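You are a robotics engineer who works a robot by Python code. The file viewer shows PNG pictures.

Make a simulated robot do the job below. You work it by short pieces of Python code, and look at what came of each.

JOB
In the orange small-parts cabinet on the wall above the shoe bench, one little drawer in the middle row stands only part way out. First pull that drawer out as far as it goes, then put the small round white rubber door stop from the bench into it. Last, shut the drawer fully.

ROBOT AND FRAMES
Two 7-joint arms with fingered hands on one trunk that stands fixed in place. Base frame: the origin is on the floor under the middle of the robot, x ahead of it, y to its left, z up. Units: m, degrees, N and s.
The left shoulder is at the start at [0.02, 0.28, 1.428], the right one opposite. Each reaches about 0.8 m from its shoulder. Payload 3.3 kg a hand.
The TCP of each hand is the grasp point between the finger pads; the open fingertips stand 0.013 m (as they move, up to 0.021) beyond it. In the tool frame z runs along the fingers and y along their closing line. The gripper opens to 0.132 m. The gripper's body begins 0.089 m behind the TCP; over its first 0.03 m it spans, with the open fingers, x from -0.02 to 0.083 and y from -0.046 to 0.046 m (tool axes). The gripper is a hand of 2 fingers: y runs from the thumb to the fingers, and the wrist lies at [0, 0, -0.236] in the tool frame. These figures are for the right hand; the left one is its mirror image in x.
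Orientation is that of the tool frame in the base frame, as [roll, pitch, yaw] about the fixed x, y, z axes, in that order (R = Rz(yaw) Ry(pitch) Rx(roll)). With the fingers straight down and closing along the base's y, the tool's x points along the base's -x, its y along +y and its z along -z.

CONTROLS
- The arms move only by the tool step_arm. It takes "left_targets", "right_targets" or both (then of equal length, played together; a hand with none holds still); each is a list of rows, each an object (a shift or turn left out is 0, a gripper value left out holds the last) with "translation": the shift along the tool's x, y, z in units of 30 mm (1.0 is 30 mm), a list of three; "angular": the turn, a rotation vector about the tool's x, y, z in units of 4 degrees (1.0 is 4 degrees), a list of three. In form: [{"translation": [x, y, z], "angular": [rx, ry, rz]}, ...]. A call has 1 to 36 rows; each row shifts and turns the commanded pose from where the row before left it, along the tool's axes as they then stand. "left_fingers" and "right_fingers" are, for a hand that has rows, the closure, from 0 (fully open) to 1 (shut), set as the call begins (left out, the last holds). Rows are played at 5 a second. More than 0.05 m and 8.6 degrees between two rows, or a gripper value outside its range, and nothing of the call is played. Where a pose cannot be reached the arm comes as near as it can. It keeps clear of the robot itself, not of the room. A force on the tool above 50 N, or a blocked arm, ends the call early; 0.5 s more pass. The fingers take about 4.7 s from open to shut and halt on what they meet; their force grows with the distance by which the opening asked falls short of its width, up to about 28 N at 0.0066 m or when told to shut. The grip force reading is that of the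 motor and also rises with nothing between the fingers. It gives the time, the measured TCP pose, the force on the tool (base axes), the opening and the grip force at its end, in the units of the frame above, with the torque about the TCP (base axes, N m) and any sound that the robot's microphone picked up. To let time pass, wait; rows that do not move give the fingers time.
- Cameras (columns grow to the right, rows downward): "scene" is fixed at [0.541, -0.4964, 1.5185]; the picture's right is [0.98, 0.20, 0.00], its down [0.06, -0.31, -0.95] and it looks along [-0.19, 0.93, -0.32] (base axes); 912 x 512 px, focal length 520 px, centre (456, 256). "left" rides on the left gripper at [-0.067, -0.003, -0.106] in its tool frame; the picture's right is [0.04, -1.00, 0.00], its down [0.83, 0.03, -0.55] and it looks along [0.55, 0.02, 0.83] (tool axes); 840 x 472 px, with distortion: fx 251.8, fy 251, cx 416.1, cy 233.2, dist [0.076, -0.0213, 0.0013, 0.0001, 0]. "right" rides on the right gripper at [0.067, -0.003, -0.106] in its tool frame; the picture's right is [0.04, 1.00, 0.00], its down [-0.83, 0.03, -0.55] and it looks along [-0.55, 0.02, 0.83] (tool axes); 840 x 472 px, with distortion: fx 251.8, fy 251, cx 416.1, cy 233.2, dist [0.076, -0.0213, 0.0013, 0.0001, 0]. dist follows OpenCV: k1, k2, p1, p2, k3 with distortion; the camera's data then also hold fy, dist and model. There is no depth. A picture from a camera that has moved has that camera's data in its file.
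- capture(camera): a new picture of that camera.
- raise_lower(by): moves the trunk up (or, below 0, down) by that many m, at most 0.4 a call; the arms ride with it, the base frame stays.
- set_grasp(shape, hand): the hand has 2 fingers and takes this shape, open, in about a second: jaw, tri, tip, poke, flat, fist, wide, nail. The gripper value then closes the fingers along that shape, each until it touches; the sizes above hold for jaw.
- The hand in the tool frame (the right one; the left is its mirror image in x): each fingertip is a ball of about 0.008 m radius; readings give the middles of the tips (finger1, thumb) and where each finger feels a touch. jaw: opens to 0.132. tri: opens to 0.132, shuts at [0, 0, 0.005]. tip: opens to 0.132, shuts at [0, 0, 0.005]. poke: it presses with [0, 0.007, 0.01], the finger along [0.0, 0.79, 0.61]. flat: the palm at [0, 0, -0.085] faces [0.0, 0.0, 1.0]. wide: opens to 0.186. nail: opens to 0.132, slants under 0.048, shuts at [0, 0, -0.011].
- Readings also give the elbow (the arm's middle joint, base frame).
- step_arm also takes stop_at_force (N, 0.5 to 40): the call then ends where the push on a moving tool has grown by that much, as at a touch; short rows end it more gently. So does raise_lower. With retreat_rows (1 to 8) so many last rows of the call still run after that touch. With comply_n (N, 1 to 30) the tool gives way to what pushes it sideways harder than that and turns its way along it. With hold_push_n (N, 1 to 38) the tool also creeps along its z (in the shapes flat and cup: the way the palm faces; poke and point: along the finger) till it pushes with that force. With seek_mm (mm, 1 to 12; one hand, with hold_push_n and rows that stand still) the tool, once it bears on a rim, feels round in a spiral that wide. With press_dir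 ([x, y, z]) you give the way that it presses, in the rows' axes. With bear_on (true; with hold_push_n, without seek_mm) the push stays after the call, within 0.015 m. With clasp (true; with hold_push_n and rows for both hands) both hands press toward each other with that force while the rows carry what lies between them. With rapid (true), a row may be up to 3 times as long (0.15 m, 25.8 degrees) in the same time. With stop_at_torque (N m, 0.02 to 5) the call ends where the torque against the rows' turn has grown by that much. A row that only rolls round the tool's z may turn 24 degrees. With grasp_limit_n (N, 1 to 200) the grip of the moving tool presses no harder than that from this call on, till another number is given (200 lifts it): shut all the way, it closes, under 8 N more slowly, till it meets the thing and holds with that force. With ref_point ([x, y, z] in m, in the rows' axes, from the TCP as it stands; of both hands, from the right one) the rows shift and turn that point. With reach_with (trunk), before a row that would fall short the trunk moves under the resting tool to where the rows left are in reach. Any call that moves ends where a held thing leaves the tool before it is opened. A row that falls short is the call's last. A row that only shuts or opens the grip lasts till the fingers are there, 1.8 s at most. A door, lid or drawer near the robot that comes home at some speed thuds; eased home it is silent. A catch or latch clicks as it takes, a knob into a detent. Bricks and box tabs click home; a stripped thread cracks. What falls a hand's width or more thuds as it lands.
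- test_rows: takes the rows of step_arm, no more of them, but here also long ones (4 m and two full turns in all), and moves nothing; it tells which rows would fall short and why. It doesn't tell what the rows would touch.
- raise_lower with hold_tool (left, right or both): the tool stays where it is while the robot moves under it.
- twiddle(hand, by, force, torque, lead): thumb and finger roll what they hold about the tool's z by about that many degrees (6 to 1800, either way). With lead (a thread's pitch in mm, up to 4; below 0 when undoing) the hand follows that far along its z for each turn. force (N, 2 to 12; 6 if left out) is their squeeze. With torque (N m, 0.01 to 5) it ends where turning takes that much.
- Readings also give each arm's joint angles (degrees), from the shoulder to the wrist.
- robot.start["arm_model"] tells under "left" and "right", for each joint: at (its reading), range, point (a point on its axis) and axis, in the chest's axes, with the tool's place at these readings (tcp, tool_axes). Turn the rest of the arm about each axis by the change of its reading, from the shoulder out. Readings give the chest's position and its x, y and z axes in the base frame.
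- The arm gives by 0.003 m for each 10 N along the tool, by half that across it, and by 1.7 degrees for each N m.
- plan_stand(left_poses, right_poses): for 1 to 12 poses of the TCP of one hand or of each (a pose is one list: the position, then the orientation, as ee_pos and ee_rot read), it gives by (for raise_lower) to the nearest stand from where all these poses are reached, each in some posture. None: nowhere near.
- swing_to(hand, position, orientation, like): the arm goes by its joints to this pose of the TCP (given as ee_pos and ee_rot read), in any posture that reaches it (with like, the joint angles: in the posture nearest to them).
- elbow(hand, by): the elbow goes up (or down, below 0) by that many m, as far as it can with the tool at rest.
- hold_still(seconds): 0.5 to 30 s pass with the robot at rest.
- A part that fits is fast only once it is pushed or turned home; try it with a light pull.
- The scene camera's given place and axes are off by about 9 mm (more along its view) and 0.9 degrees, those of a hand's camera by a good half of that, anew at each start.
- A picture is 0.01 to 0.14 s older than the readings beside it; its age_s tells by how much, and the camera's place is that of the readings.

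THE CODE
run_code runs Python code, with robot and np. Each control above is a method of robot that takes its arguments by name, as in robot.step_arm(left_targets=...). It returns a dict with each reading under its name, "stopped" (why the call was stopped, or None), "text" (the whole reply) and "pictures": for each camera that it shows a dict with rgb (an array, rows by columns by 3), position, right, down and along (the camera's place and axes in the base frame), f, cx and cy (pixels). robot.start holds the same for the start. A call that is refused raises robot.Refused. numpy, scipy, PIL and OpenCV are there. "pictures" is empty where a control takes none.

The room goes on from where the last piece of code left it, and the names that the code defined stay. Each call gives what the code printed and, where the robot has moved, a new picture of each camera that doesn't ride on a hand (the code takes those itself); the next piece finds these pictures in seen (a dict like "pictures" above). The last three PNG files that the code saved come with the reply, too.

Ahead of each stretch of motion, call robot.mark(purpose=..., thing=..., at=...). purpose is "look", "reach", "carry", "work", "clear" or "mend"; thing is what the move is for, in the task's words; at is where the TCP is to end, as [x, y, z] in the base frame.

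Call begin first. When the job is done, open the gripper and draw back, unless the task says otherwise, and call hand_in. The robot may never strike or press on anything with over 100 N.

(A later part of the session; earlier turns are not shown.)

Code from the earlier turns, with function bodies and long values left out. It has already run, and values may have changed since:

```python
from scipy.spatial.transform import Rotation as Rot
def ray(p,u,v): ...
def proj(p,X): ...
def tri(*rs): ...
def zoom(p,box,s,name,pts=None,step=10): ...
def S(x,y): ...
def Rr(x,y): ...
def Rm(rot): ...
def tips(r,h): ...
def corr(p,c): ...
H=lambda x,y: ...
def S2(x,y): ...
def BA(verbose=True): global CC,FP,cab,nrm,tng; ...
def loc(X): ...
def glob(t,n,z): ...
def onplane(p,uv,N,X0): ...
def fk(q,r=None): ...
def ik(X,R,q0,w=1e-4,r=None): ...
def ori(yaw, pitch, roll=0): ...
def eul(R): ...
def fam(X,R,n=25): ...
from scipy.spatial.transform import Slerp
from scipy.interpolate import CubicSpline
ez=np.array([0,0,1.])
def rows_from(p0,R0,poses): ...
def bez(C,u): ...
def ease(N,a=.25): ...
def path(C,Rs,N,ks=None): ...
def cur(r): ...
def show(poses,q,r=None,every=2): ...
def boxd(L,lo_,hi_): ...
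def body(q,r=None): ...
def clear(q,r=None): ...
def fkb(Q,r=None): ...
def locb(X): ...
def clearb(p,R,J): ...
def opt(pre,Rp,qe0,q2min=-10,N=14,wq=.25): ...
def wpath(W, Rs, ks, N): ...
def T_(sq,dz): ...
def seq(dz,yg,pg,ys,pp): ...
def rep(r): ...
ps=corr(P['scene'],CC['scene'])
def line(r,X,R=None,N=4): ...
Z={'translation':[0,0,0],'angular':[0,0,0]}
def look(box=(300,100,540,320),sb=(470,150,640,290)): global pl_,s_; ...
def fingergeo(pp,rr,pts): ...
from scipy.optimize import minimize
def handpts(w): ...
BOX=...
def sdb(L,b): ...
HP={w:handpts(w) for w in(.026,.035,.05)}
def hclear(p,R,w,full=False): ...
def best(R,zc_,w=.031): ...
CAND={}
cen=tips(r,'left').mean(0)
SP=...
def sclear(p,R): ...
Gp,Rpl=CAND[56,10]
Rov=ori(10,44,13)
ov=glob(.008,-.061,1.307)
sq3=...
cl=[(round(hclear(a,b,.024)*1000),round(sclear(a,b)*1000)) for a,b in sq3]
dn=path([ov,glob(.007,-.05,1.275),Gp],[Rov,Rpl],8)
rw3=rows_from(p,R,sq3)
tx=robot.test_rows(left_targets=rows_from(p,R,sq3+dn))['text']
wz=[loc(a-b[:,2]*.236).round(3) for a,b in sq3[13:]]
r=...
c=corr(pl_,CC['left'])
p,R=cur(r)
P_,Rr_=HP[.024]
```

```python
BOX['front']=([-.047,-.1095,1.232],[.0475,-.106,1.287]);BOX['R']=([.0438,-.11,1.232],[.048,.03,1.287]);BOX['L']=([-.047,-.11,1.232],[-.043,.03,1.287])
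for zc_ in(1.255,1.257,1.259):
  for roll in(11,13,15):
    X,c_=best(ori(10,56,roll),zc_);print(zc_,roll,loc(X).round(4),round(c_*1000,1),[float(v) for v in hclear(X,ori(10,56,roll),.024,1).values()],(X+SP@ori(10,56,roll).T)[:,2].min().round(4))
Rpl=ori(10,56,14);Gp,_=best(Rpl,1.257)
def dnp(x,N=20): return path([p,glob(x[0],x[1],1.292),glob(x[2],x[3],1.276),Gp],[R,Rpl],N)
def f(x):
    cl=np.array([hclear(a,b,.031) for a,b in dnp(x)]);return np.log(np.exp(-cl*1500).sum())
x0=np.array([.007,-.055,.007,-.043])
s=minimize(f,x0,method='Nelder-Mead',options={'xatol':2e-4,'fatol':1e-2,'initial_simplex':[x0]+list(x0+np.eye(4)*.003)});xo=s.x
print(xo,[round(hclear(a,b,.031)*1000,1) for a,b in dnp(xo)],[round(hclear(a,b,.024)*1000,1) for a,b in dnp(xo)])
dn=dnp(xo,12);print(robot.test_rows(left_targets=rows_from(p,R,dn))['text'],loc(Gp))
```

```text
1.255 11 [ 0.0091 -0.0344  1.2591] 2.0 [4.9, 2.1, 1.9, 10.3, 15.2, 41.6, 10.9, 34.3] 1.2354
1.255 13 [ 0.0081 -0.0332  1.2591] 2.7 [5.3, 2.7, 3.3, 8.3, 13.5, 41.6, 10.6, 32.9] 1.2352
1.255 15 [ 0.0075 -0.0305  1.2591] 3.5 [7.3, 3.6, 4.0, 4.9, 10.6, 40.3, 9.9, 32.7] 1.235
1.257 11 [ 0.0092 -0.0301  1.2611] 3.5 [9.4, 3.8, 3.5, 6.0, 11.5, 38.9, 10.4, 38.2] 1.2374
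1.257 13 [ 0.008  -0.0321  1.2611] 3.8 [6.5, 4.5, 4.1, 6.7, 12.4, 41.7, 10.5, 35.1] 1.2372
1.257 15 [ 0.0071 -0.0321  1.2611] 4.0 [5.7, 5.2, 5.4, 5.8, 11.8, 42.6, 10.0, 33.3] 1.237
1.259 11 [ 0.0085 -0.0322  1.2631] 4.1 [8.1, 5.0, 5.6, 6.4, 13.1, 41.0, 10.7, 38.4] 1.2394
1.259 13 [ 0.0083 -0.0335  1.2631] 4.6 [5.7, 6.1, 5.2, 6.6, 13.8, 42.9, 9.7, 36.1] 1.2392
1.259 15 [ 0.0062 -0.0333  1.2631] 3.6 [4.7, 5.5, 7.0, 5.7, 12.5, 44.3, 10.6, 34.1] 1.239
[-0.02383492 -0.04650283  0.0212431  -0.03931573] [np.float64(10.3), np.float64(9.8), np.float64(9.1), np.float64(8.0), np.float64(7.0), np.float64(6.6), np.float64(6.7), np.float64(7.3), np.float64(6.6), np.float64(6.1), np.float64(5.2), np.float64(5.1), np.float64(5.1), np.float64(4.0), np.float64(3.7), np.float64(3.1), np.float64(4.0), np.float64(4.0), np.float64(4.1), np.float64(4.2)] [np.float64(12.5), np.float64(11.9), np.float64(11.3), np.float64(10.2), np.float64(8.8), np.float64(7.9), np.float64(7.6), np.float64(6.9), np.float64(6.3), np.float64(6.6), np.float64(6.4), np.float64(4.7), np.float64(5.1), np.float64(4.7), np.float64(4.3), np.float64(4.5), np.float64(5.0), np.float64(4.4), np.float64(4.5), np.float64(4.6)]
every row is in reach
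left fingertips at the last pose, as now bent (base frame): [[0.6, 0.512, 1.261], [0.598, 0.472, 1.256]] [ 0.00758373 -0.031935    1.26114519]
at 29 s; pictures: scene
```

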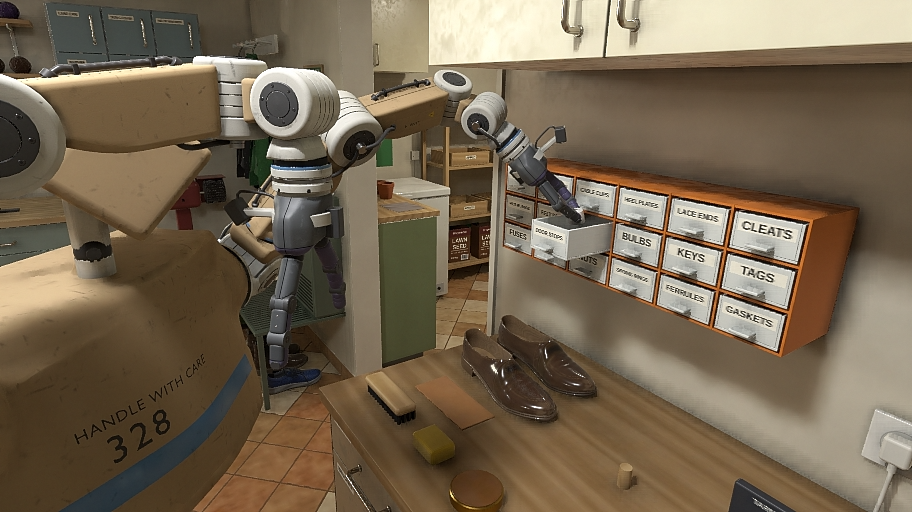

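```python
g=lambda y:f([-.004,y[0],.009,y[1]])
s=minimize(g,[-.052,-.042],method='Nelder-Mead',options={'xatol':2e-4,'fatol':1e-2});xo=[-.004,s.x[0],.009,s.x[1]]
cl=[float(round(hclear(a,b,.024)*1000,1)) for a,b in dnp(xo)];print(xo,cl)
dn=dnp(xo,12);rw=rows_from(p,R,dn);tx=robot.test_rows(left_targets=rw)['text'];print(tx)
p_ov,R_ov=p,R
if tx.startswith('every') and min(cl)>3:
    robot.mark(purpose='carry',thing='white rubber door stop into the drawer',at=Gp.tolist())
    r=robot.step_arm(left_targets=rw,stop_at_force=2.5);rep(r);print(hclear(*cur(r),.031,1))
    look()
```

```text
[-0.004, np.float64(-0.053822119522094716), 0.009, np.float64(-0.037978794479370095)] [12.4, 11.7, 10.5, 9.1, 7.6, 6.3, 4.4, 4.2, 6.1, 6.3, 6.8, 5.6, 4.6, 4.3, 4.0, 4.6, 5.3, 5.2, 4.7, 4.6]
every row is in reach
left fingertips at the last pose, as now bent (base frame): [[0.6, 0.512, 1.262], [0.599, 0.472, 1.256]]
t 32.8 stopped None | loc [ 0.0106 -0.0314  1.2644] rot [170.7, 33.0, 173.1] w 0.0235 grip 7.5
 F(t,n,z) [-0.4 -0.   0.4] tq [0.0, -0.01, 0.02] tips [[0.0003, 0.0208, 0.0043], [-0.0004, -0.0196, 0.0044]] [array([-0.0023, -0.0146,  1.2635]), array([ 0.0256, -0.0433,  1.2583])]
 q [134.9, 18.3, 144.0, 29.8, 54.7, 56.0, -69.5] j6 [-0.066 -0.143  1.463] j5 [-0.129 -0.176  1.469] el [-0.172 -0.361  1.398]
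  left_touch [[0.0006, 0.0158, 0.0034], [-0.0013, -0.0131, 0.0063]]
  left joints allow a turn about the tool's z of [110.0, -250.0]
{'front': np.float64(6.2), 'L': np.float64(8.3), 'R': np.float64(3.0), 'cabup': np.float64(1.7), 'cabL': np.float64(11.8), 'cabR': np.float64(41.5), 'tabup': np.float64(7.8), 'tab': np.float64(37.9)}
at 33 s; pictures: scene, left.png, b.png
```

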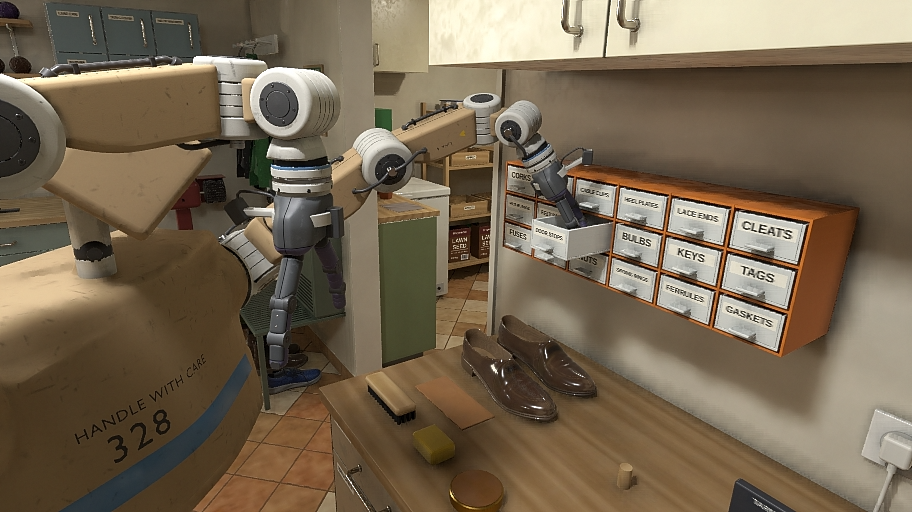

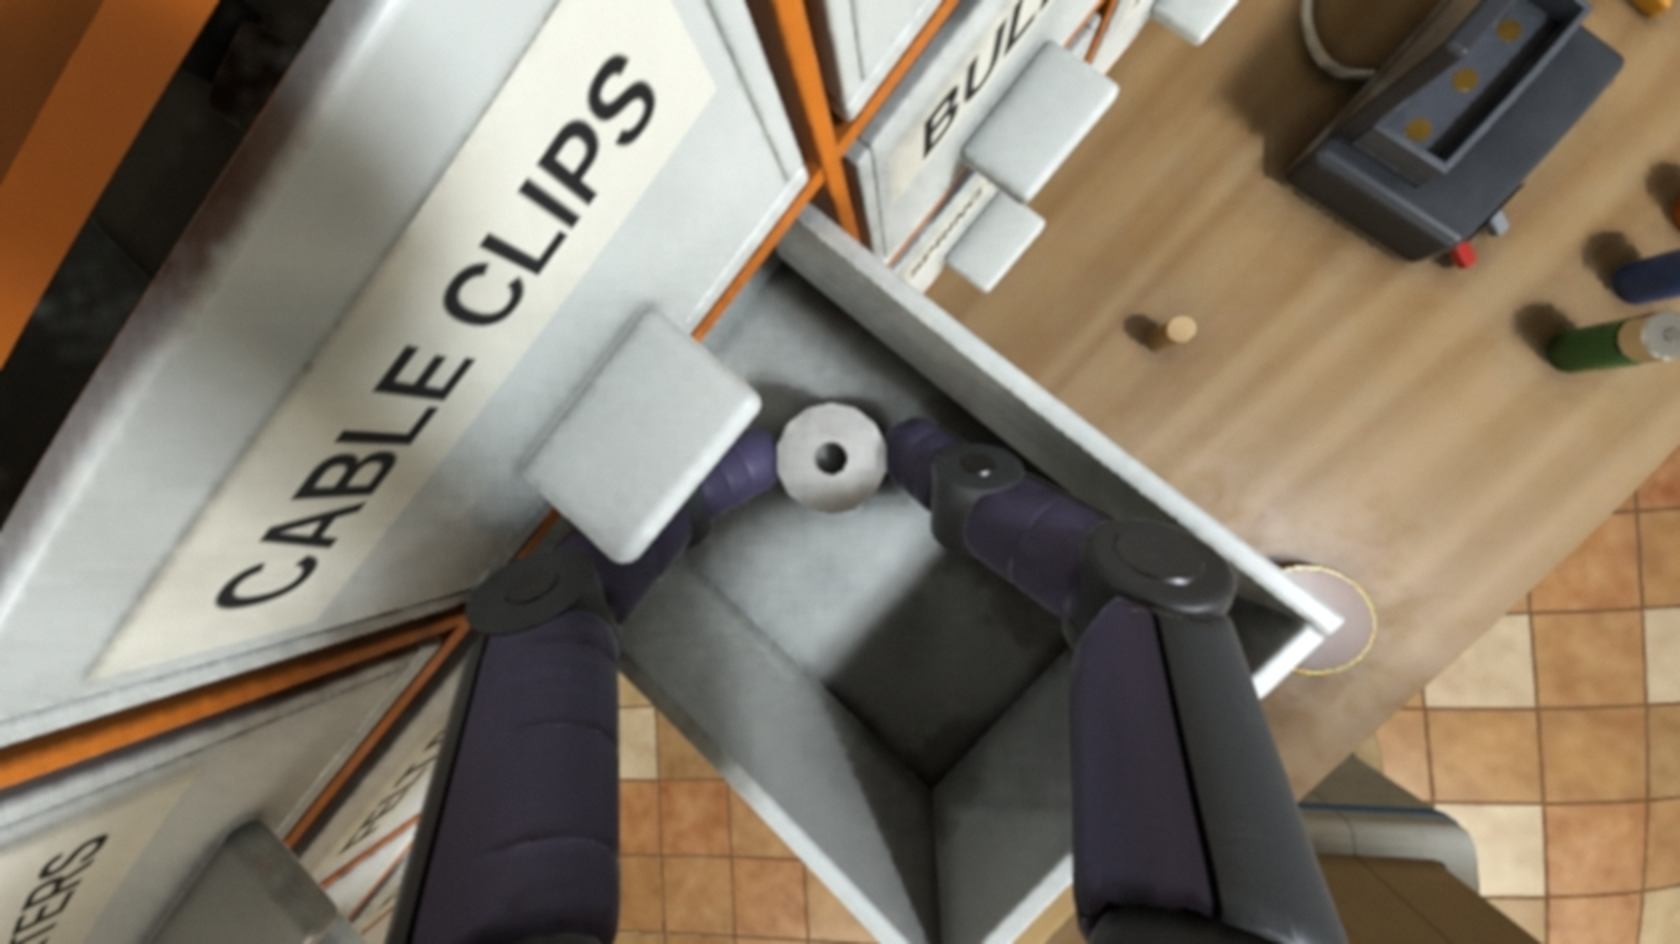

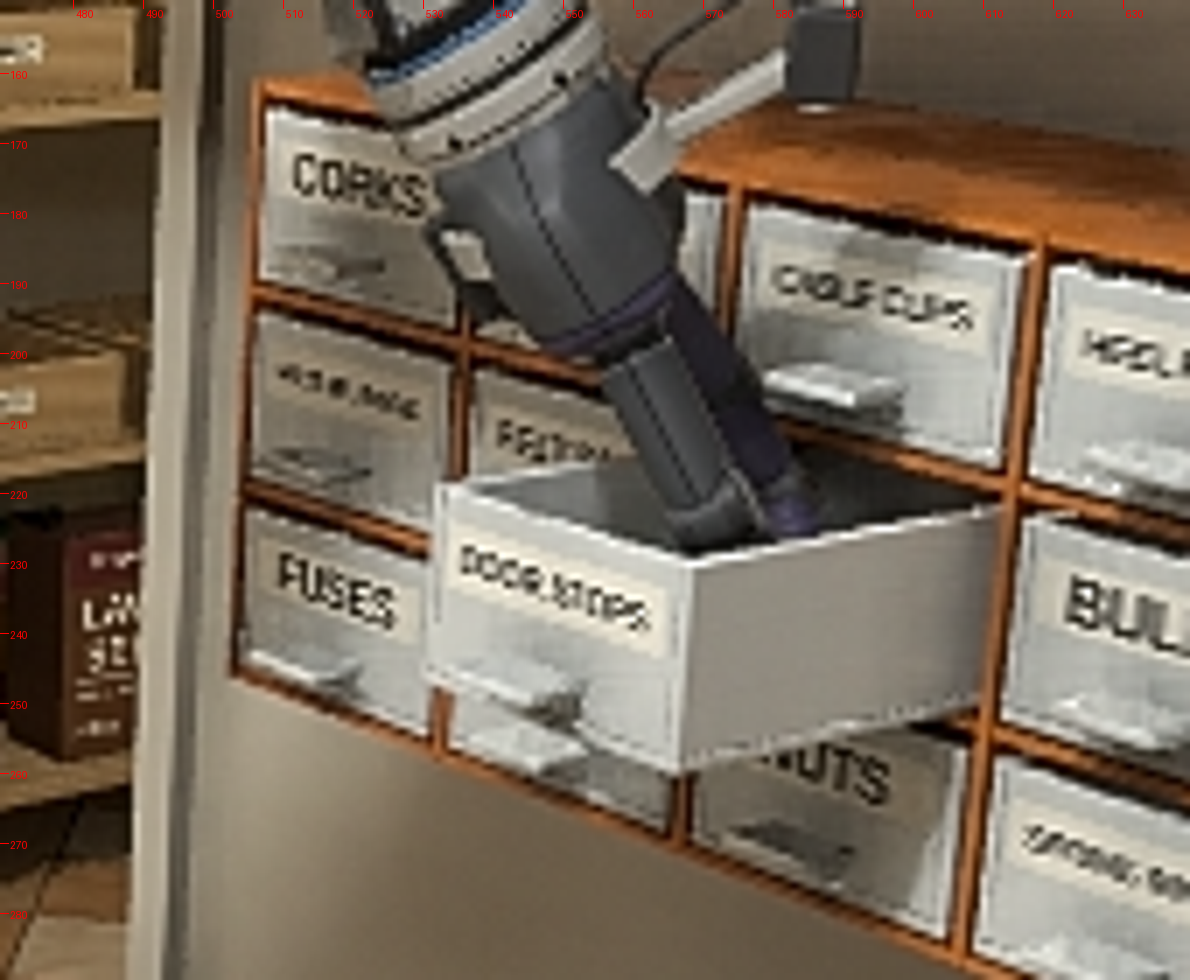

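```python
p,R=cur(r);X=glob(.008,-.032,1.2600)
print(hclear(X,R,.031,1),(X+SP@R.T)[:,2].min())
rw=line(r,X,None,3);tx=robot.test_rows(left_targets=rw)['text'];print(tx)
if tx.startswith('every'):
    robot.mark(purpose='carry',thing='white rubber door stop onto the drawer floor',at=X.tolist())
    r=robot.step_arm(left_targets=rw,stop_at_force=2);rep(r);print(hclear(*cur(r),.031,1))
    if hclear(*cur(r),.031)>0:
        robot.mark(purpose='clear',thing='white rubber door stop',at=cur(r)[0].tolist())
        r=robot.step_arm(left_targets=[Z],left_fingers=1-.032/.132);rep(r)
    look()
```

```text
{'front': np.float64(4.4), 'L': np.float64(3.7), 'R': np.float64(3.5), 'cabup': np.float64(5.5), 'cabL': np.float64(11.0), 'cabR': np.float64(41.7), 'tabup': np.float64(11.1), 'tab': np.float64(33.1)} 1.235964535891779
every row is in reach
left fingertips at the last pose, as now bent (base frame): [[0.597, 0.513, 1.257], [0.596, 0.474, 1.252]]
t 33.7 stopped None | loc [ 0.0087 -0.0316  1.2591] rot [170.7, 33.0, 173.1] w 0.0235 grip 7.9
 F(t,n,z) [0.1 0.8 0.1] tq [-0.02, -0.02, 0.02] tips [[0.0003, 0.0208, 0.0043], [-0.0004, -0.0196, 0.0044]] [array([-0.0042, -0.0148,  1.2582]), array([ 0.0237, -0.0435,  1.253 ])]
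 q [135.2, 17.2, 140.3, 32.0, 57.1, 52.4, -68.1] j6 [-0.068 -0.145  1.458] j5 [-0.13  -0.177  1.468] el [-0.169 -0.363  1.4  ]
  left_touch [[0.0009, 0.016, 0.0035], [-0.0013, -0.0137, 0.0059]]
  left joints allow a turn about the tool's z of [110.0, -250.0]
{'front': np.float64(4.8), 'L': np.float64(3.5), 'R': np.float64(2.6), 'cabup': np.float64(5.5), 'cabL': np.float64(11.0), 'cabR': np.float64(40.7), 'tabup': np.float64(10.4), 'tab': np.float64(32.9)}
t 34.5 stopped None | loc [ 0.0085 -0.0316  1.2591] rot [170.7, 33.0, 173.1] w 0.0309 grip 0.0
 F(t,n,z) [-0.4  0.2 -0.7] tq [0.0, -0.02, -0.01] tips [[0.0005, 0.0247, 0.0054], [0.0006, -0.0224, 0.0051]] [array([-0.0069, -0.0115,  1.2577]), array([ 0.025 , -0.0457,  1.2515])]
 q [135.2, 17.3, 140.4, 31.9, 57.1, 52.5, -68.2] j6 [-0.069 -0.144  1.458] j5 [-0.131 -0.176  1.468] el [-0.169 -0.363  1.402]
  left_mean force [-0.17, 0.23, -0.04]
  right_mean force [-0.04, 0.02, 0.13]
  left joints allow a turn about the tool's z of [110.0, -250.0]
at 35 s; pictures: scene, left.png, b.png
```

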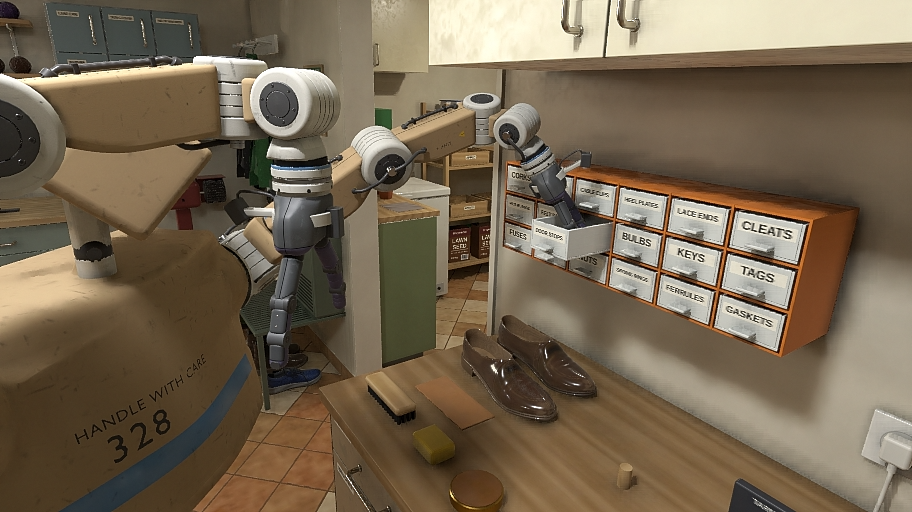

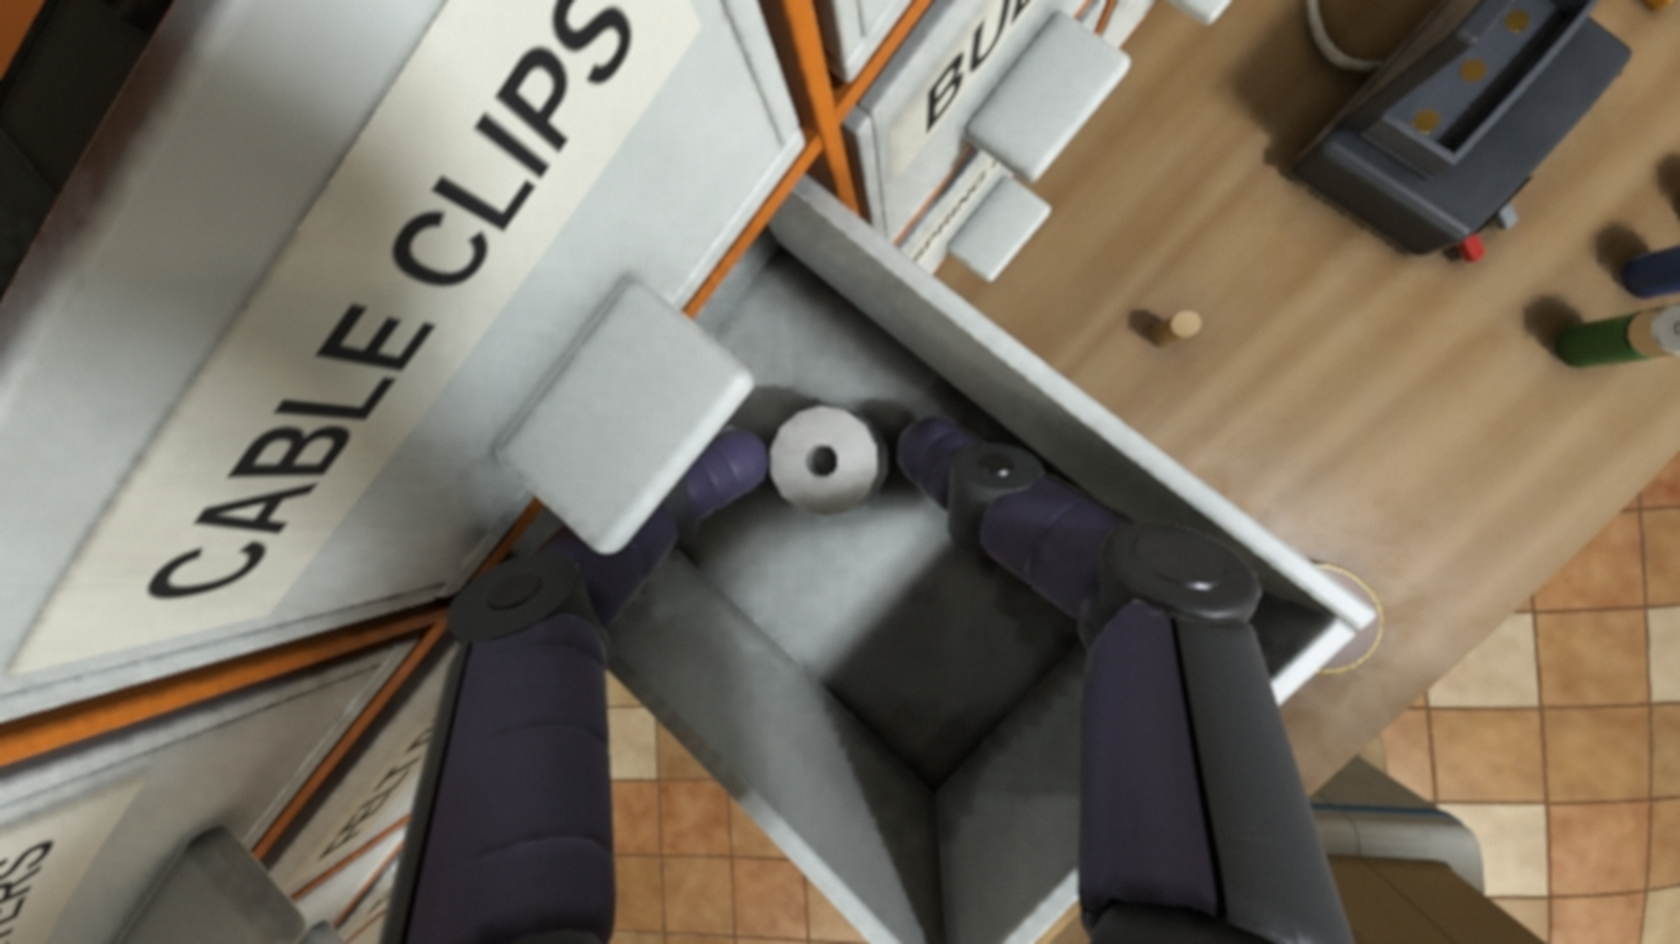

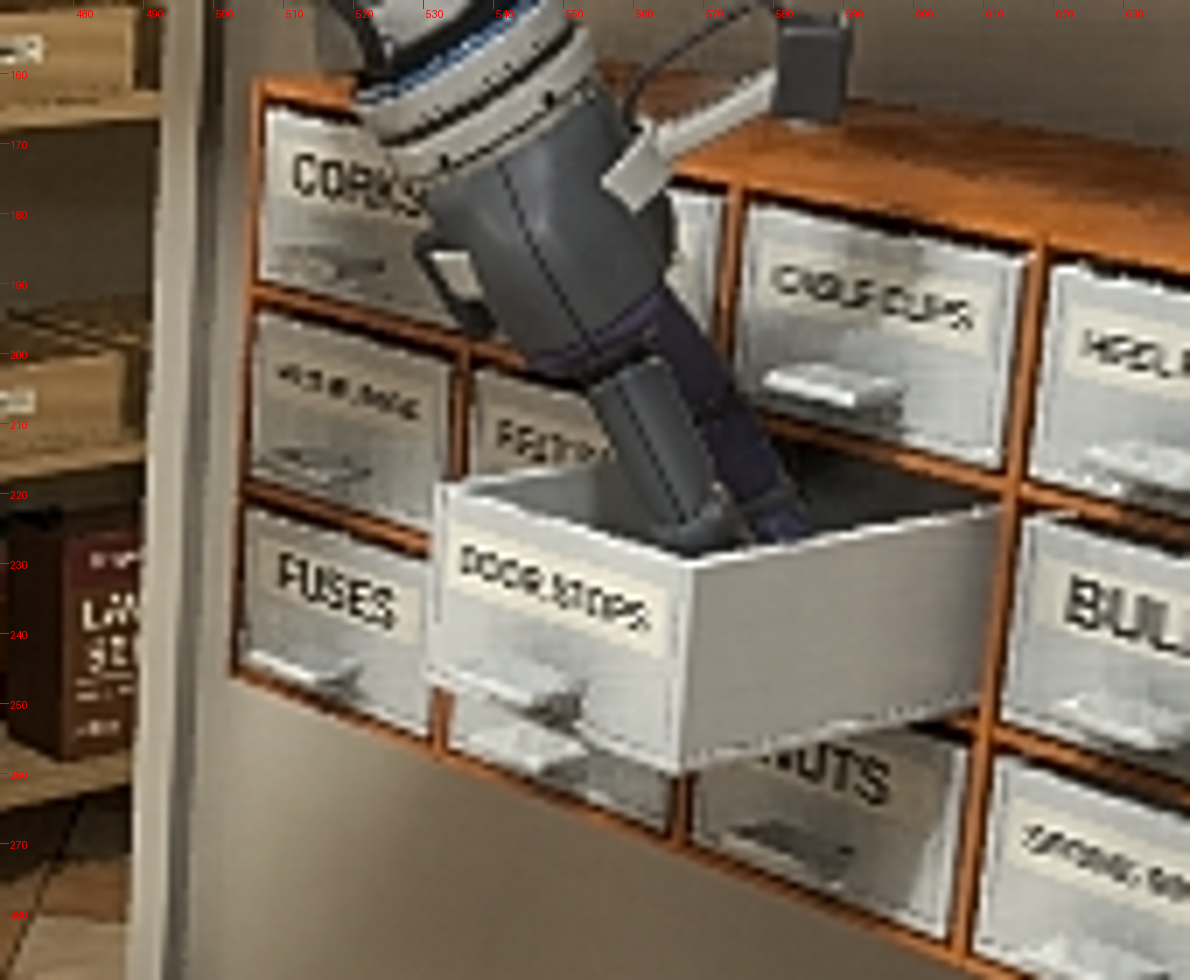

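```python
p,R=cur(r);c=corr(pl_,CC['left'])
SC=loc(onplane(c,H(823,459),ez,ez*1.2595));print(SC)
def stopclear(p,R):
    P_,Rr_=HP[.031];L=locb(p+P_@R.T)
    return (np.hypot(np.maximum(0,np.linalg.norm(L[:,:2]-SC[:2],axis=1)-.0133),np.maximum(0,L[:,2]-1.26))-Rr_).min()
def spath(W,Rs,N):
    W=np.array(W);d=np.r_[0,np.cumsum(np.linalg.norm(np.diff(W,axis=0),axis=1))];d/=d[-1]
    cs=CubicSpline(d,W,bc_type='natural');s=np.clip(ease(N),0,1)
    return list(zip(cs(s),Slerp(d,Rot.from_matrix(np.array(Rs)))(s).as_matrix()))
for yw,pt in((45,52),(45,55),(42,52)):
    Rpu=ori(yw,pt);prep=glob(0,-.128,1.273)
    W=[p,glob(.002,-.0375,1.272),glob(-.001,-.051,1.291),glob(0,-.072,1.308),glob(0,-.105,1.312),glob(0,-.131,1.297),prep]
    Rs_=[R,ori(10,53,14),ori(11,48,13),ori(16,45,11),ori(30,46,5),ori(yw-3,50,1),Rpu]
    fine=spath(W,Rs_,40)
    print([int(round(hclear(a,b,.031)*1000)) for a,b in fine],[float(round(stopclear(a,b)*1000,1)) for a,b in fine[:12]],max((a-b[:,2]*.236)[2] for a,b in fine))
    out=spath(W,Rs_,15);push=[(glob(0,n,1.273),Rpu) for n in np.linspace(-.12,-.004,14)]
    rw=rows_from(p,R,out+push);print(max(np.linalg.norm(x['angular'])*4 for x in rw),robot.test_rows(left_targets=rw)['text'])
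```

```text
[ 0.00759833 -0.02941229  1.2595    ]
[3, 3, 4, 3, 3, 2, 3, 1, 1, 2, 5, 7, 9, 11, 12, 13, 13, 15, 16, 15, 14, 13, 12, 12, 11, 11, 9, 8, 8, 9, 10, 10, 10, 9, 9, 8, 8, 7, 7, 7] [-0.5, -0.5, -0.4, -0.2, 0.6, 1.9, 3.1, 4.9, 7.8, 11.8, 16.5, 21.3] 1.4824274497239522
7.702991903295382 every row is in reach
left fingertips at the last pose, as now bent (base frame): [[0.592, 0.537, 1.268], [0.626, 0.503, 1.268]]
[3, 3, 4, 3, 3, 2, 3, 1, 1, 2, 5, 7, 9, 11, 12, 13, 13, 15, 16, 15, 14, 13, 12, 12, 11, 11, 9, 8, 8, 9, 10, 10, 10, 9, 9, 8, 8, 7, 7, 7] [-0.5, -0.5, -0.4, -0.2, 0.6, 1.9, 3.1, 4.9, 7.8, 11.8, 16.5, 21.3] 1.4824274497239522
7.702991903295382 left hand would fall short: row 29 (row 29: joint 3 at its end (1 is at the shoulder); short by 0.006 m and 0.0 degrees; another posture of the arm reaches the last pose; with reach_with the robot looks for a place from which the rows are in reach)
left fingertips at the last pose, as now bent (base frame): [[0.592, 0.537, 1.269], [0.626, 0.503, 1.268]]
[3, 3, 4, 3, 3, 2, 3, 1, 1, 2, 5, 7, 9, 11, 12, 13, 13, 15, 16, 15, 14, 13, 12, 12, 11, 11, 9, 8, 8, 8, 9, 9, 9, 8, 7, 7, 6, 6, 6, 6] [-0.5, -0.5, -0.4, -0.2, 0.6, 1.9, 3.1, 4.9, 7.8, 11.8, 16.5, 21.3] 1.4824678391148332
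7.702991903295382 every row is in reach
left fingertips at the last pose, as now bent (base frame): [[0.594, 0.538, 1.268], [0.626, 0.502, 1.268]]
at 35 s; pictures: scene
```

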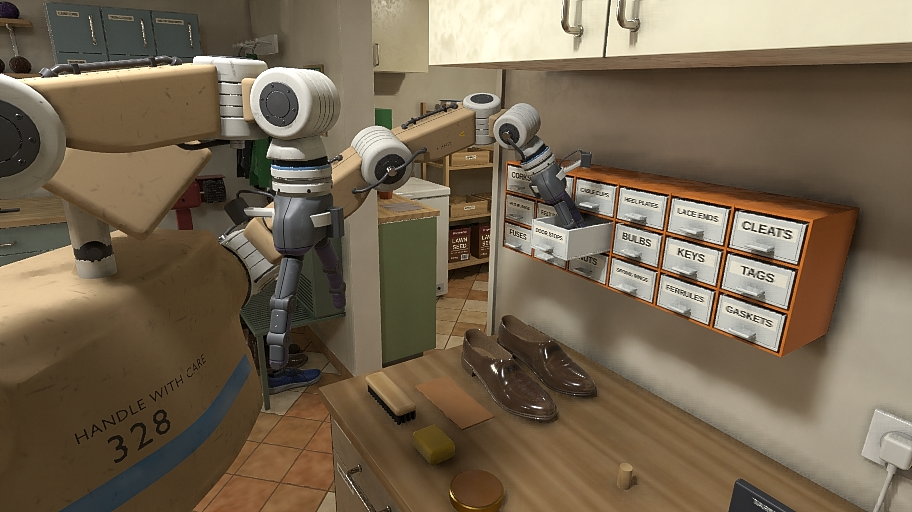

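```python
Rpu=ori(45,52);prep=glob(0,-.129,1.273)
def mk(x,N):
    W=[p,glob(x[0],x[1],1.272),glob(x[2],x[3],1.291),glob(0,-.072,1.308),glob(0,-.105,1.313),glob(0,-.132,1.297),prep]
    return spath(W,[R,ori(10,55,14),ori(11,50,13),ori(16,45,11),ori(30,46,5),ori(42,50,1),Rpu],N)
def f(x):
    fi=mk(x,40)[:19]
    return np.log(np.exp(-np.array([hclear(a,b,.031) for a,b in fi])*1000).sum()+np.exp(-np.array([stopclear(a,b)+.004 for a,b in fi])*1000).sum())+(((x-x0)*100)**2).sum()
x0=np.array([.003,-.0365,-.001,-.05]);s=minimize(f,x0,method='Nelder-Mead',options={'xatol':2e-4,'fatol':1e-2,'initial_simplex':[x0]+list(x0+np.eye(4)*.002)})
fine=mk(s.x,40);cl=[float(round(hclear(a,b,.031)*1000,1)) for a,b in fine];print(s.x,cl,[float(round(stopclear(a,b)*1000,1)) for a,b in fine[:10]])
out=mk(s.x,17);rw=rows_from(p,R,out);tx=robot.test_rows(left_targets=rows_from(p,R,out+[(glob(0,n,1.273),Rpu) for n in np.linspace(-.12,-.004,14)]))['text'];print(tx)
if tx.startswith('every') and min(cl)>=2.4:
    robot.mark(purpose='reach',thing='front of the open drawer, to shut it',at=prep.tolist())
    r=robot.step_arm(left_targets=rw);rep(r)
    look()
```

```text
[ 0.00443346 -0.037386    0.00028917 -0.05015719] [2.9, 3.3, 4.0, 3.8, 3.5, 3.0, 3.5, 4.1, 3.6, 4.6, 6.1, 5.6, 7.9, 10.2, 12.8, 13.0, 13.7, 14.9, 15.8, 14.8, 13.9, 13.3, 12.8, 12.5, 12.0, 12.0, 10.1, 9.0, 9.2, 10.1, 10.6, 10.8, 10.7, 10.2, 9.7, 9.1, 8.6, 8.1, 7.8, 7.7] [-0.5, -0.6, -0.8, -0.7, -0.2, 1.1, 3.2, 6.0, 9.4, 13.4]
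every row is in reach
left fingertips at the last pose, as now bent (base frame): [[0.592, 0.537, 1.269], [0.626, 0.503, 1.268]]
t 39.3 stopped None | loc [-0.0029 -0.1304  1.2715] rot [179.7, 38.0, -135.5] w 0.031 grip 0.0
 F(t,n,z) [-0.6  0.3 -0.2] tq [0.02, 0.0, 0.01] tips [[0.0002, 0.0238, 0.0057], [-0.0004, -0.0246, 0.0056]] [array([-0.0268, -0.1269,  1.267 ]), array([ 0.0217, -0.1267,  1.2672])]
 q [151.7, -19.8, 134.8, 82.0, 30.1, 43.3, -40.8] j6 [-1.000e-03 -2.810e-01  1.462e+00] j5 [-0.037 -0.338  1.483] el [-0.08  -0.533  1.464]
  left joints allow a turn about the tool's z of [10.0, -220.0]
at 39 s; pictures: scene, left.png, b.png
```

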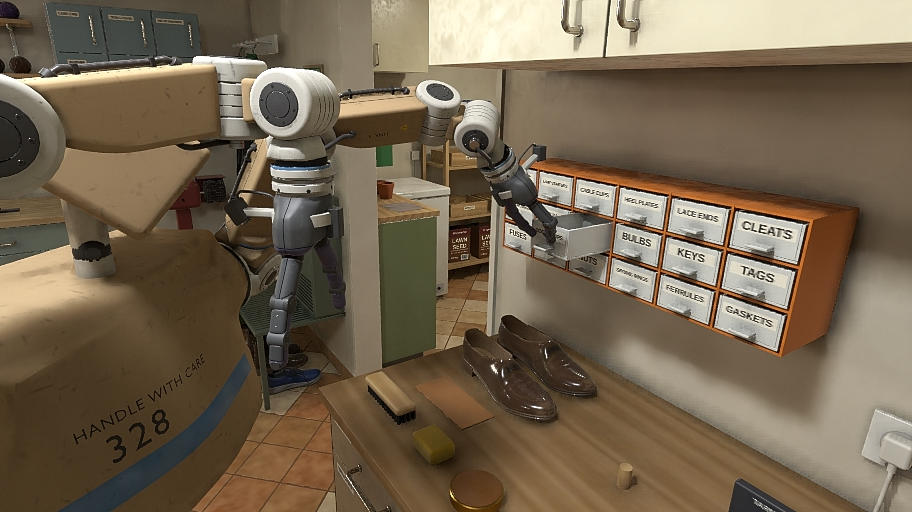

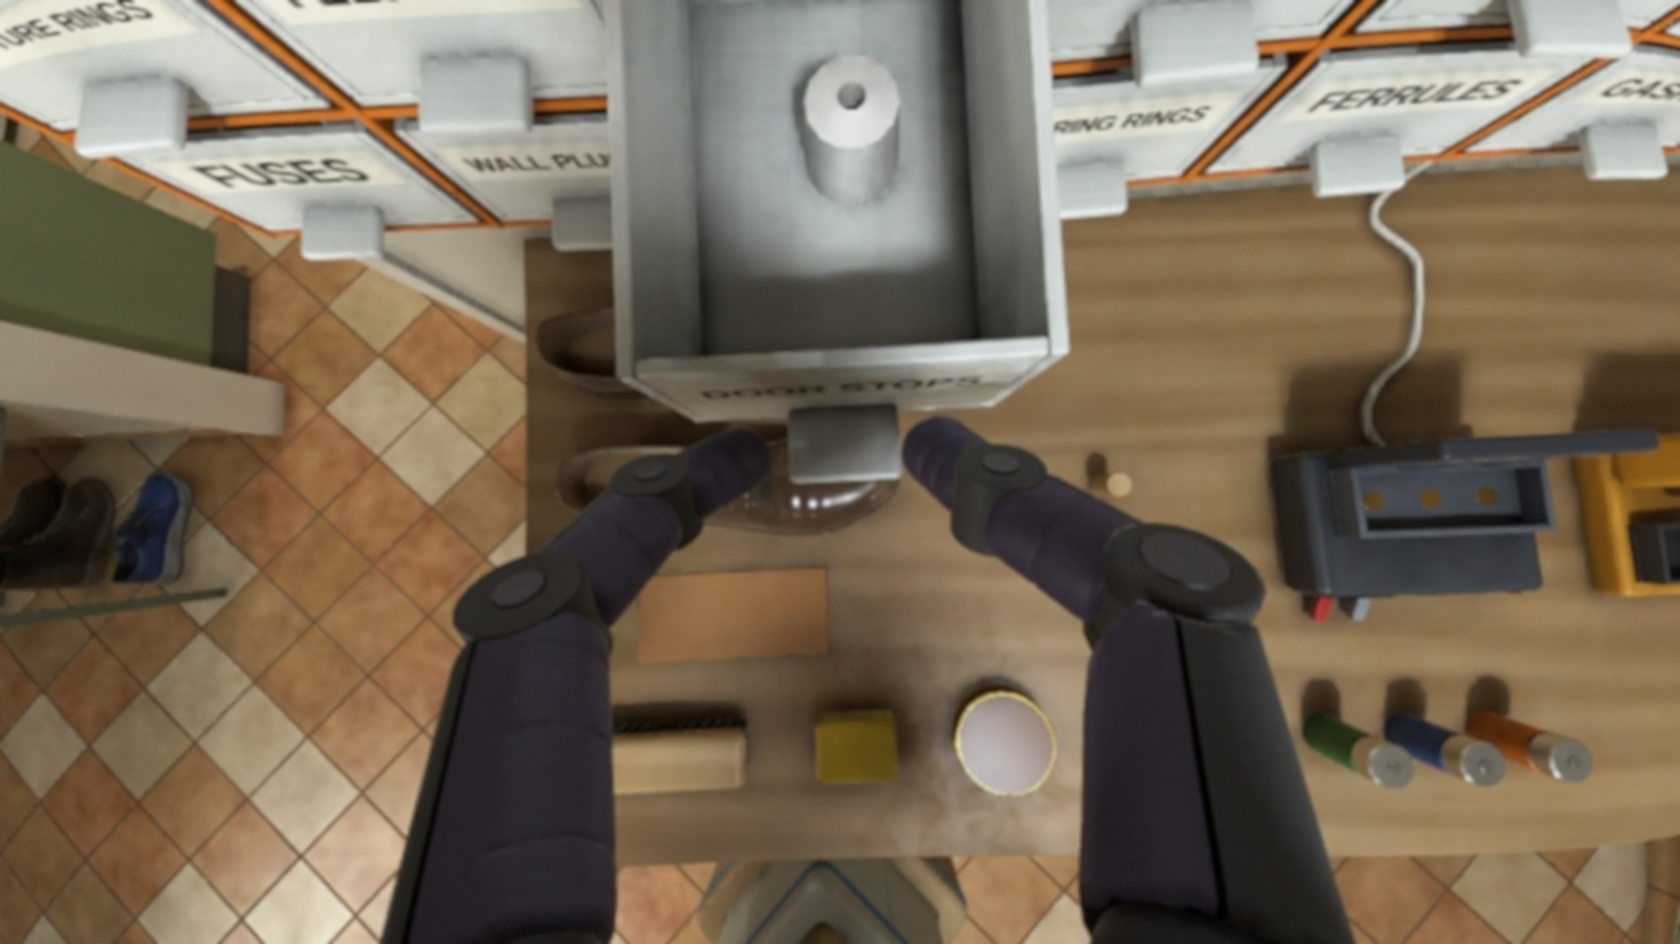

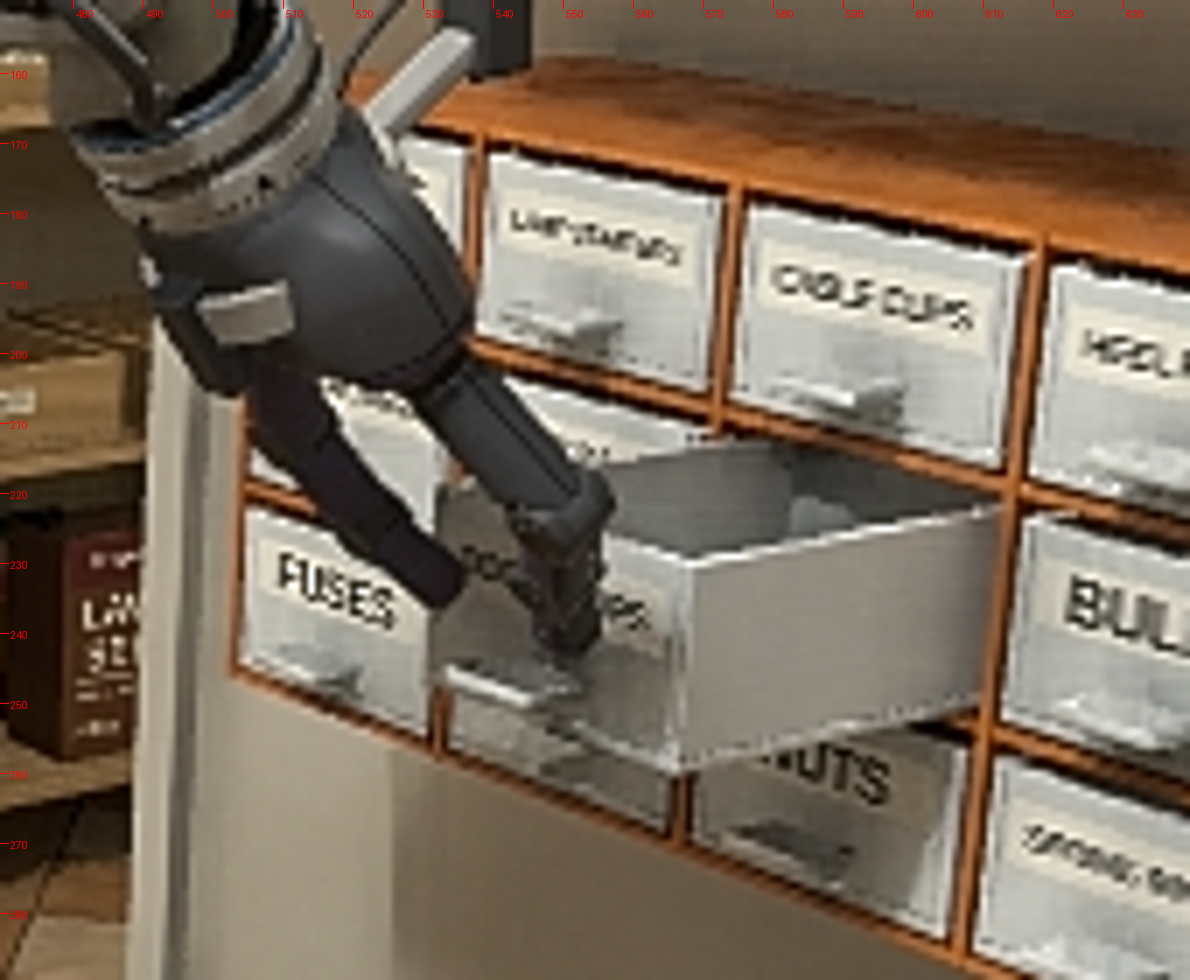

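```python
p,R=cur(r)
steps=[.003]+[.005]*21+[.004,.003,.003,.002,.002,.002,.002,.002]
D=np.cumsum(steps);sq=[(p+nrm*d+tng*.002*min(1,d/.008),R) for d in D];print(loc(sq[-1][0]))
rw=rows_from(p,R,sq);tx=robot.test_rows(left_targets=rw)['text'];print(tx)
if tx.startswith('every'):
    robot.mark(purpose='work',thing='shut the drawer fully',at=glob(0,-.011,1.272).tolist())
    r=robot.step_arm(left_targets=rw,stop_at_force=7);rep(r)
    look()
```

```text
[-9.44183628e-04 -2.35815719e-03  1.27150000e+00]
every row is in reach
left fingertips at the last pose, as now bent (base frame): [[0.596, 0.537, 1.268], [0.63, 0.503, 1.268]]
t 45.3 stopped stopped in row 28 (left hand): the force on the tool changed by as much as was asked; the commanded pose now lies on the row's line, as far along as the tool got | loc [ 1.2000e-03 -1.2500e-02  1.2716e+00] rot [179.5, 37.7, -135.4] w 0.0325 grip 0.0
 F(t,n,z) [-1.1 -3.5 -0.6] tq [-0.03, 0.03, 0.03] tips [[0.0001, 0.023, 0.0048], [-0.0004, -0.0247, 0.0041]] [array([-0.0218, -0.0097,  1.2679]), array([ 0.0259, -0.0097,  1.2684])]
 q [132.9, 5.1, 139.0, 36.2, 28.3, 60.6, -39.6] j6 [ 0.003 -0.162  1.461] j5 [-0.045 -0.215  1.465] el [-0.116 -0.391  1.403]
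  left_touch [[-0.0052, 0.0228, 0.0144], [-0.0052, -0.0279, 0.0141]]
  left joints allow a turn about the tool's z of [150.0, -220.0]
  stopped in row 28 (left hand) the force on the tool changed by as much as was asked; the commanded pose now lies on the row's line, as far along as the tool got
at 45 s; pictures: scene, left.png, b.png
```

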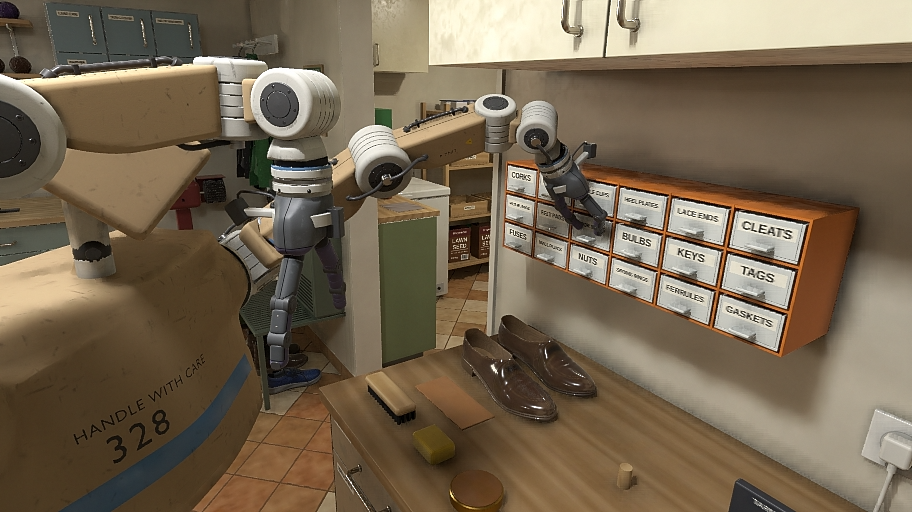

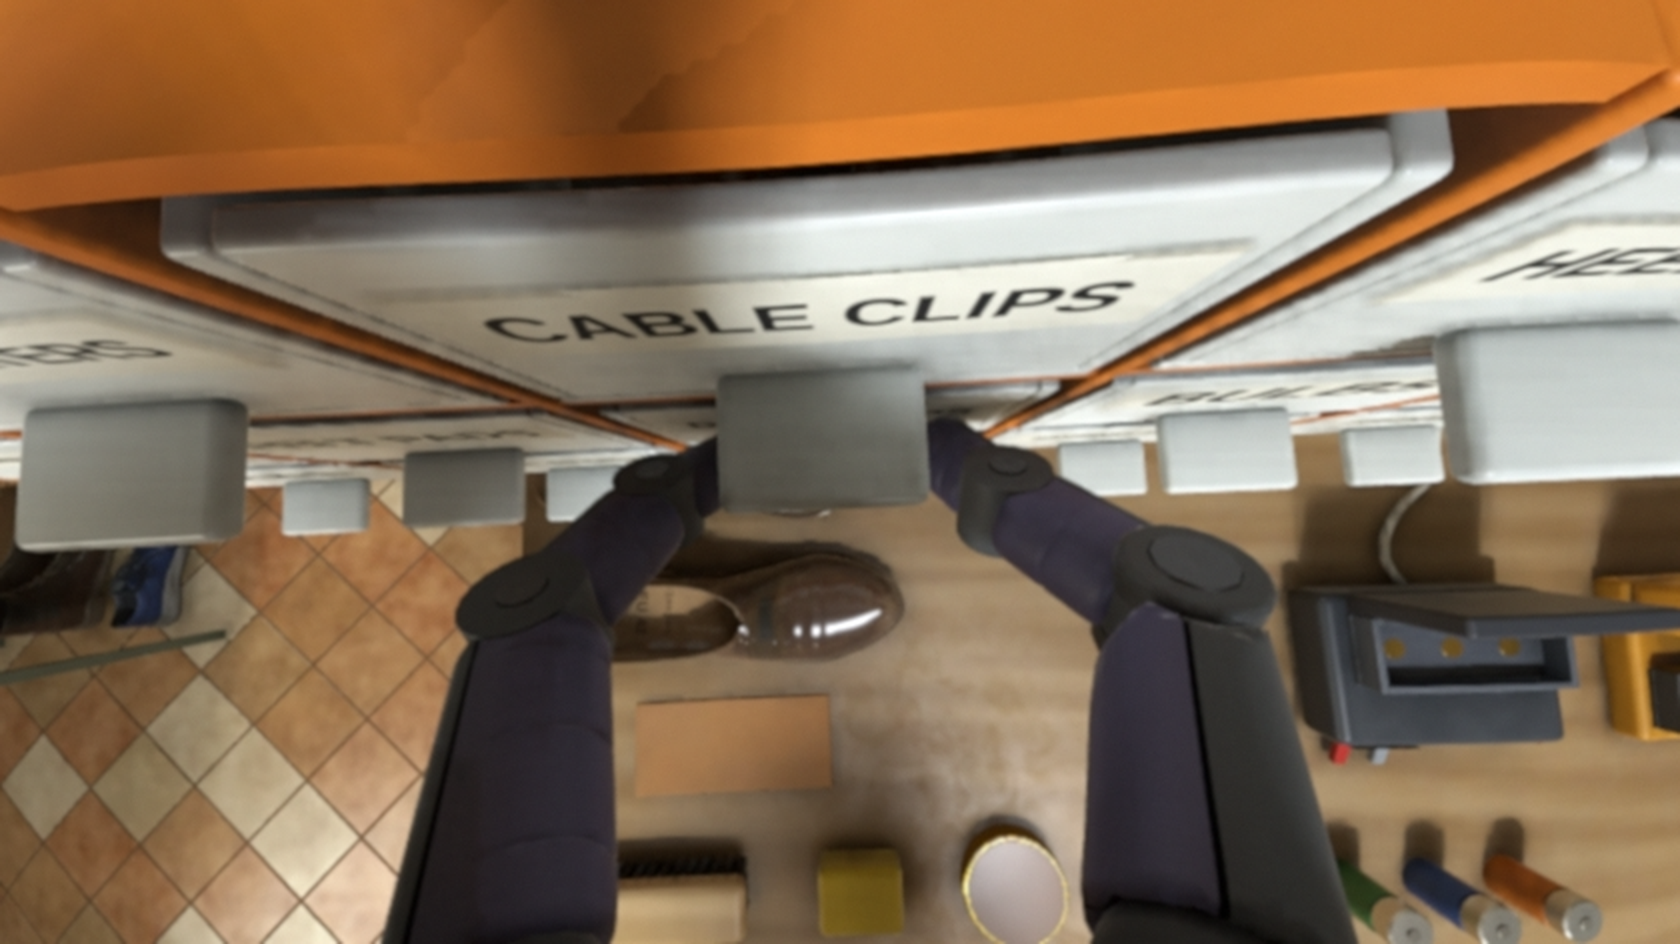

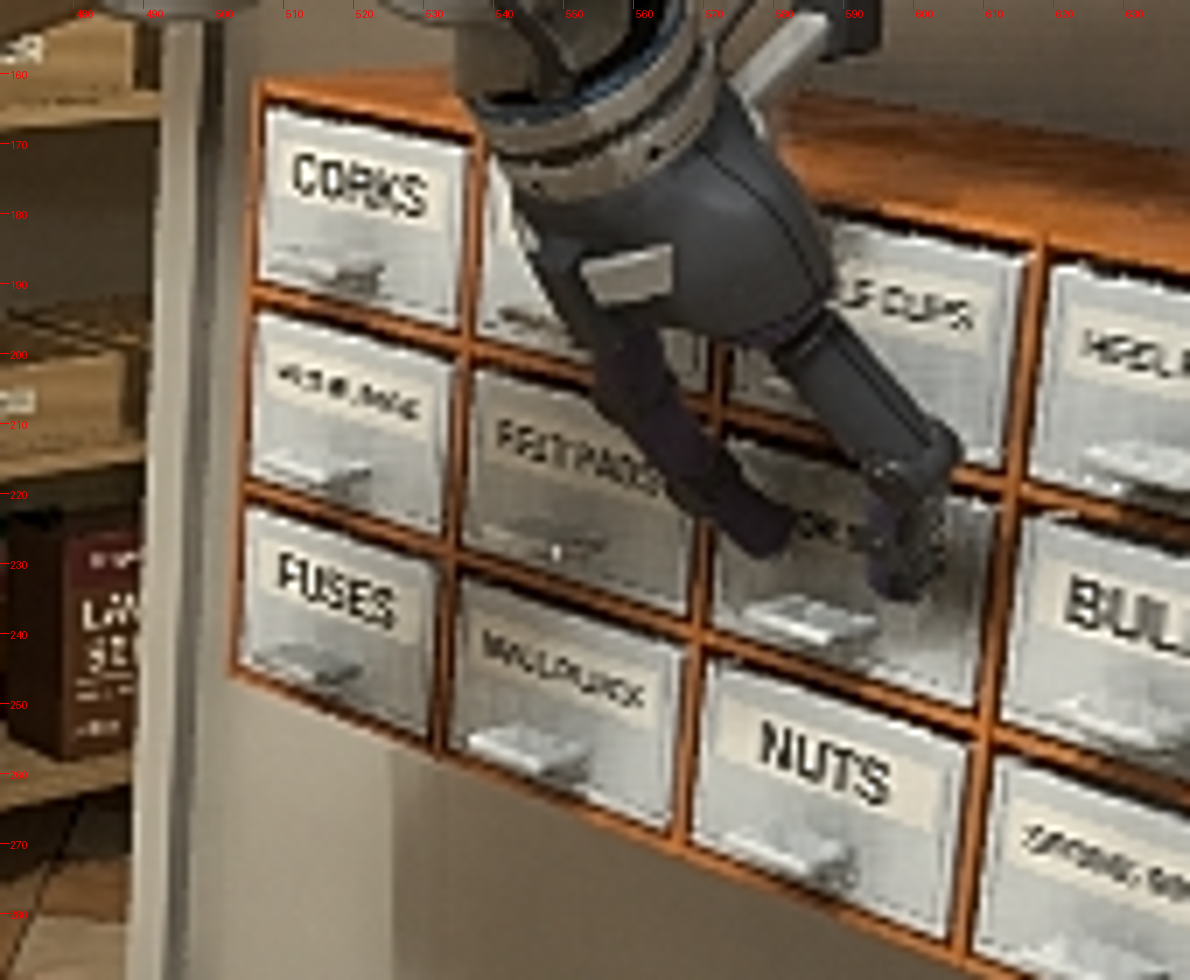

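```python
p,R=cur(r);E=glob(-.03,-.145,1.27)
sq=path([p,glob(0,-.09,1.272),E],[R,ori(40,55)],10);rw=rows_from(p,R,sq);tx=robot.test_rows(left_targets=rw)['text'];print(tx)
if tx.startswith('every'):
    robot.mark(purpose='clear',thing='the shut drawer',at=E.tolist())
    r=robot.step_arm(left_targets=rw,left_fingers=0.0);rep(r)
    look(sb=(495,150,680,310))
```

```text
every row is in reach
left fingertips at the last pose, as now bent (base frame): [[0.474, 0.458, 1.266], [0.505, 0.421, 1.266]]
t 47.8 stopped None | loc [-0.0307 -0.1453  1.2705] rot [-180.0, 35.5, -139.7] w 0.1312 grip 0.1
 F(t,n,z) [0.1 0.1 0.3] tq [-0.02, 0.0, 0.02] tips [[-0.0005, 0.0743, 0.0043], [0.0003, -0.0752, 0.0052]] [array([-0.1045, -0.1365,  1.2673]), array([ 0.0445, -0.1486,  1.2661])]
 q [152.6, -20.6, 125.0, 87.5, 43.7, 39.0, -43.4] j6 [-0.043 -0.287  1.465] j5 [-0.079 -0.341  1.492] el [-0.084 -0.539  1.464]
  left joints allow a turn about the tool's z of [0.0, -230.0]
at 48 s; pictures: scene, left.png, b.png
```

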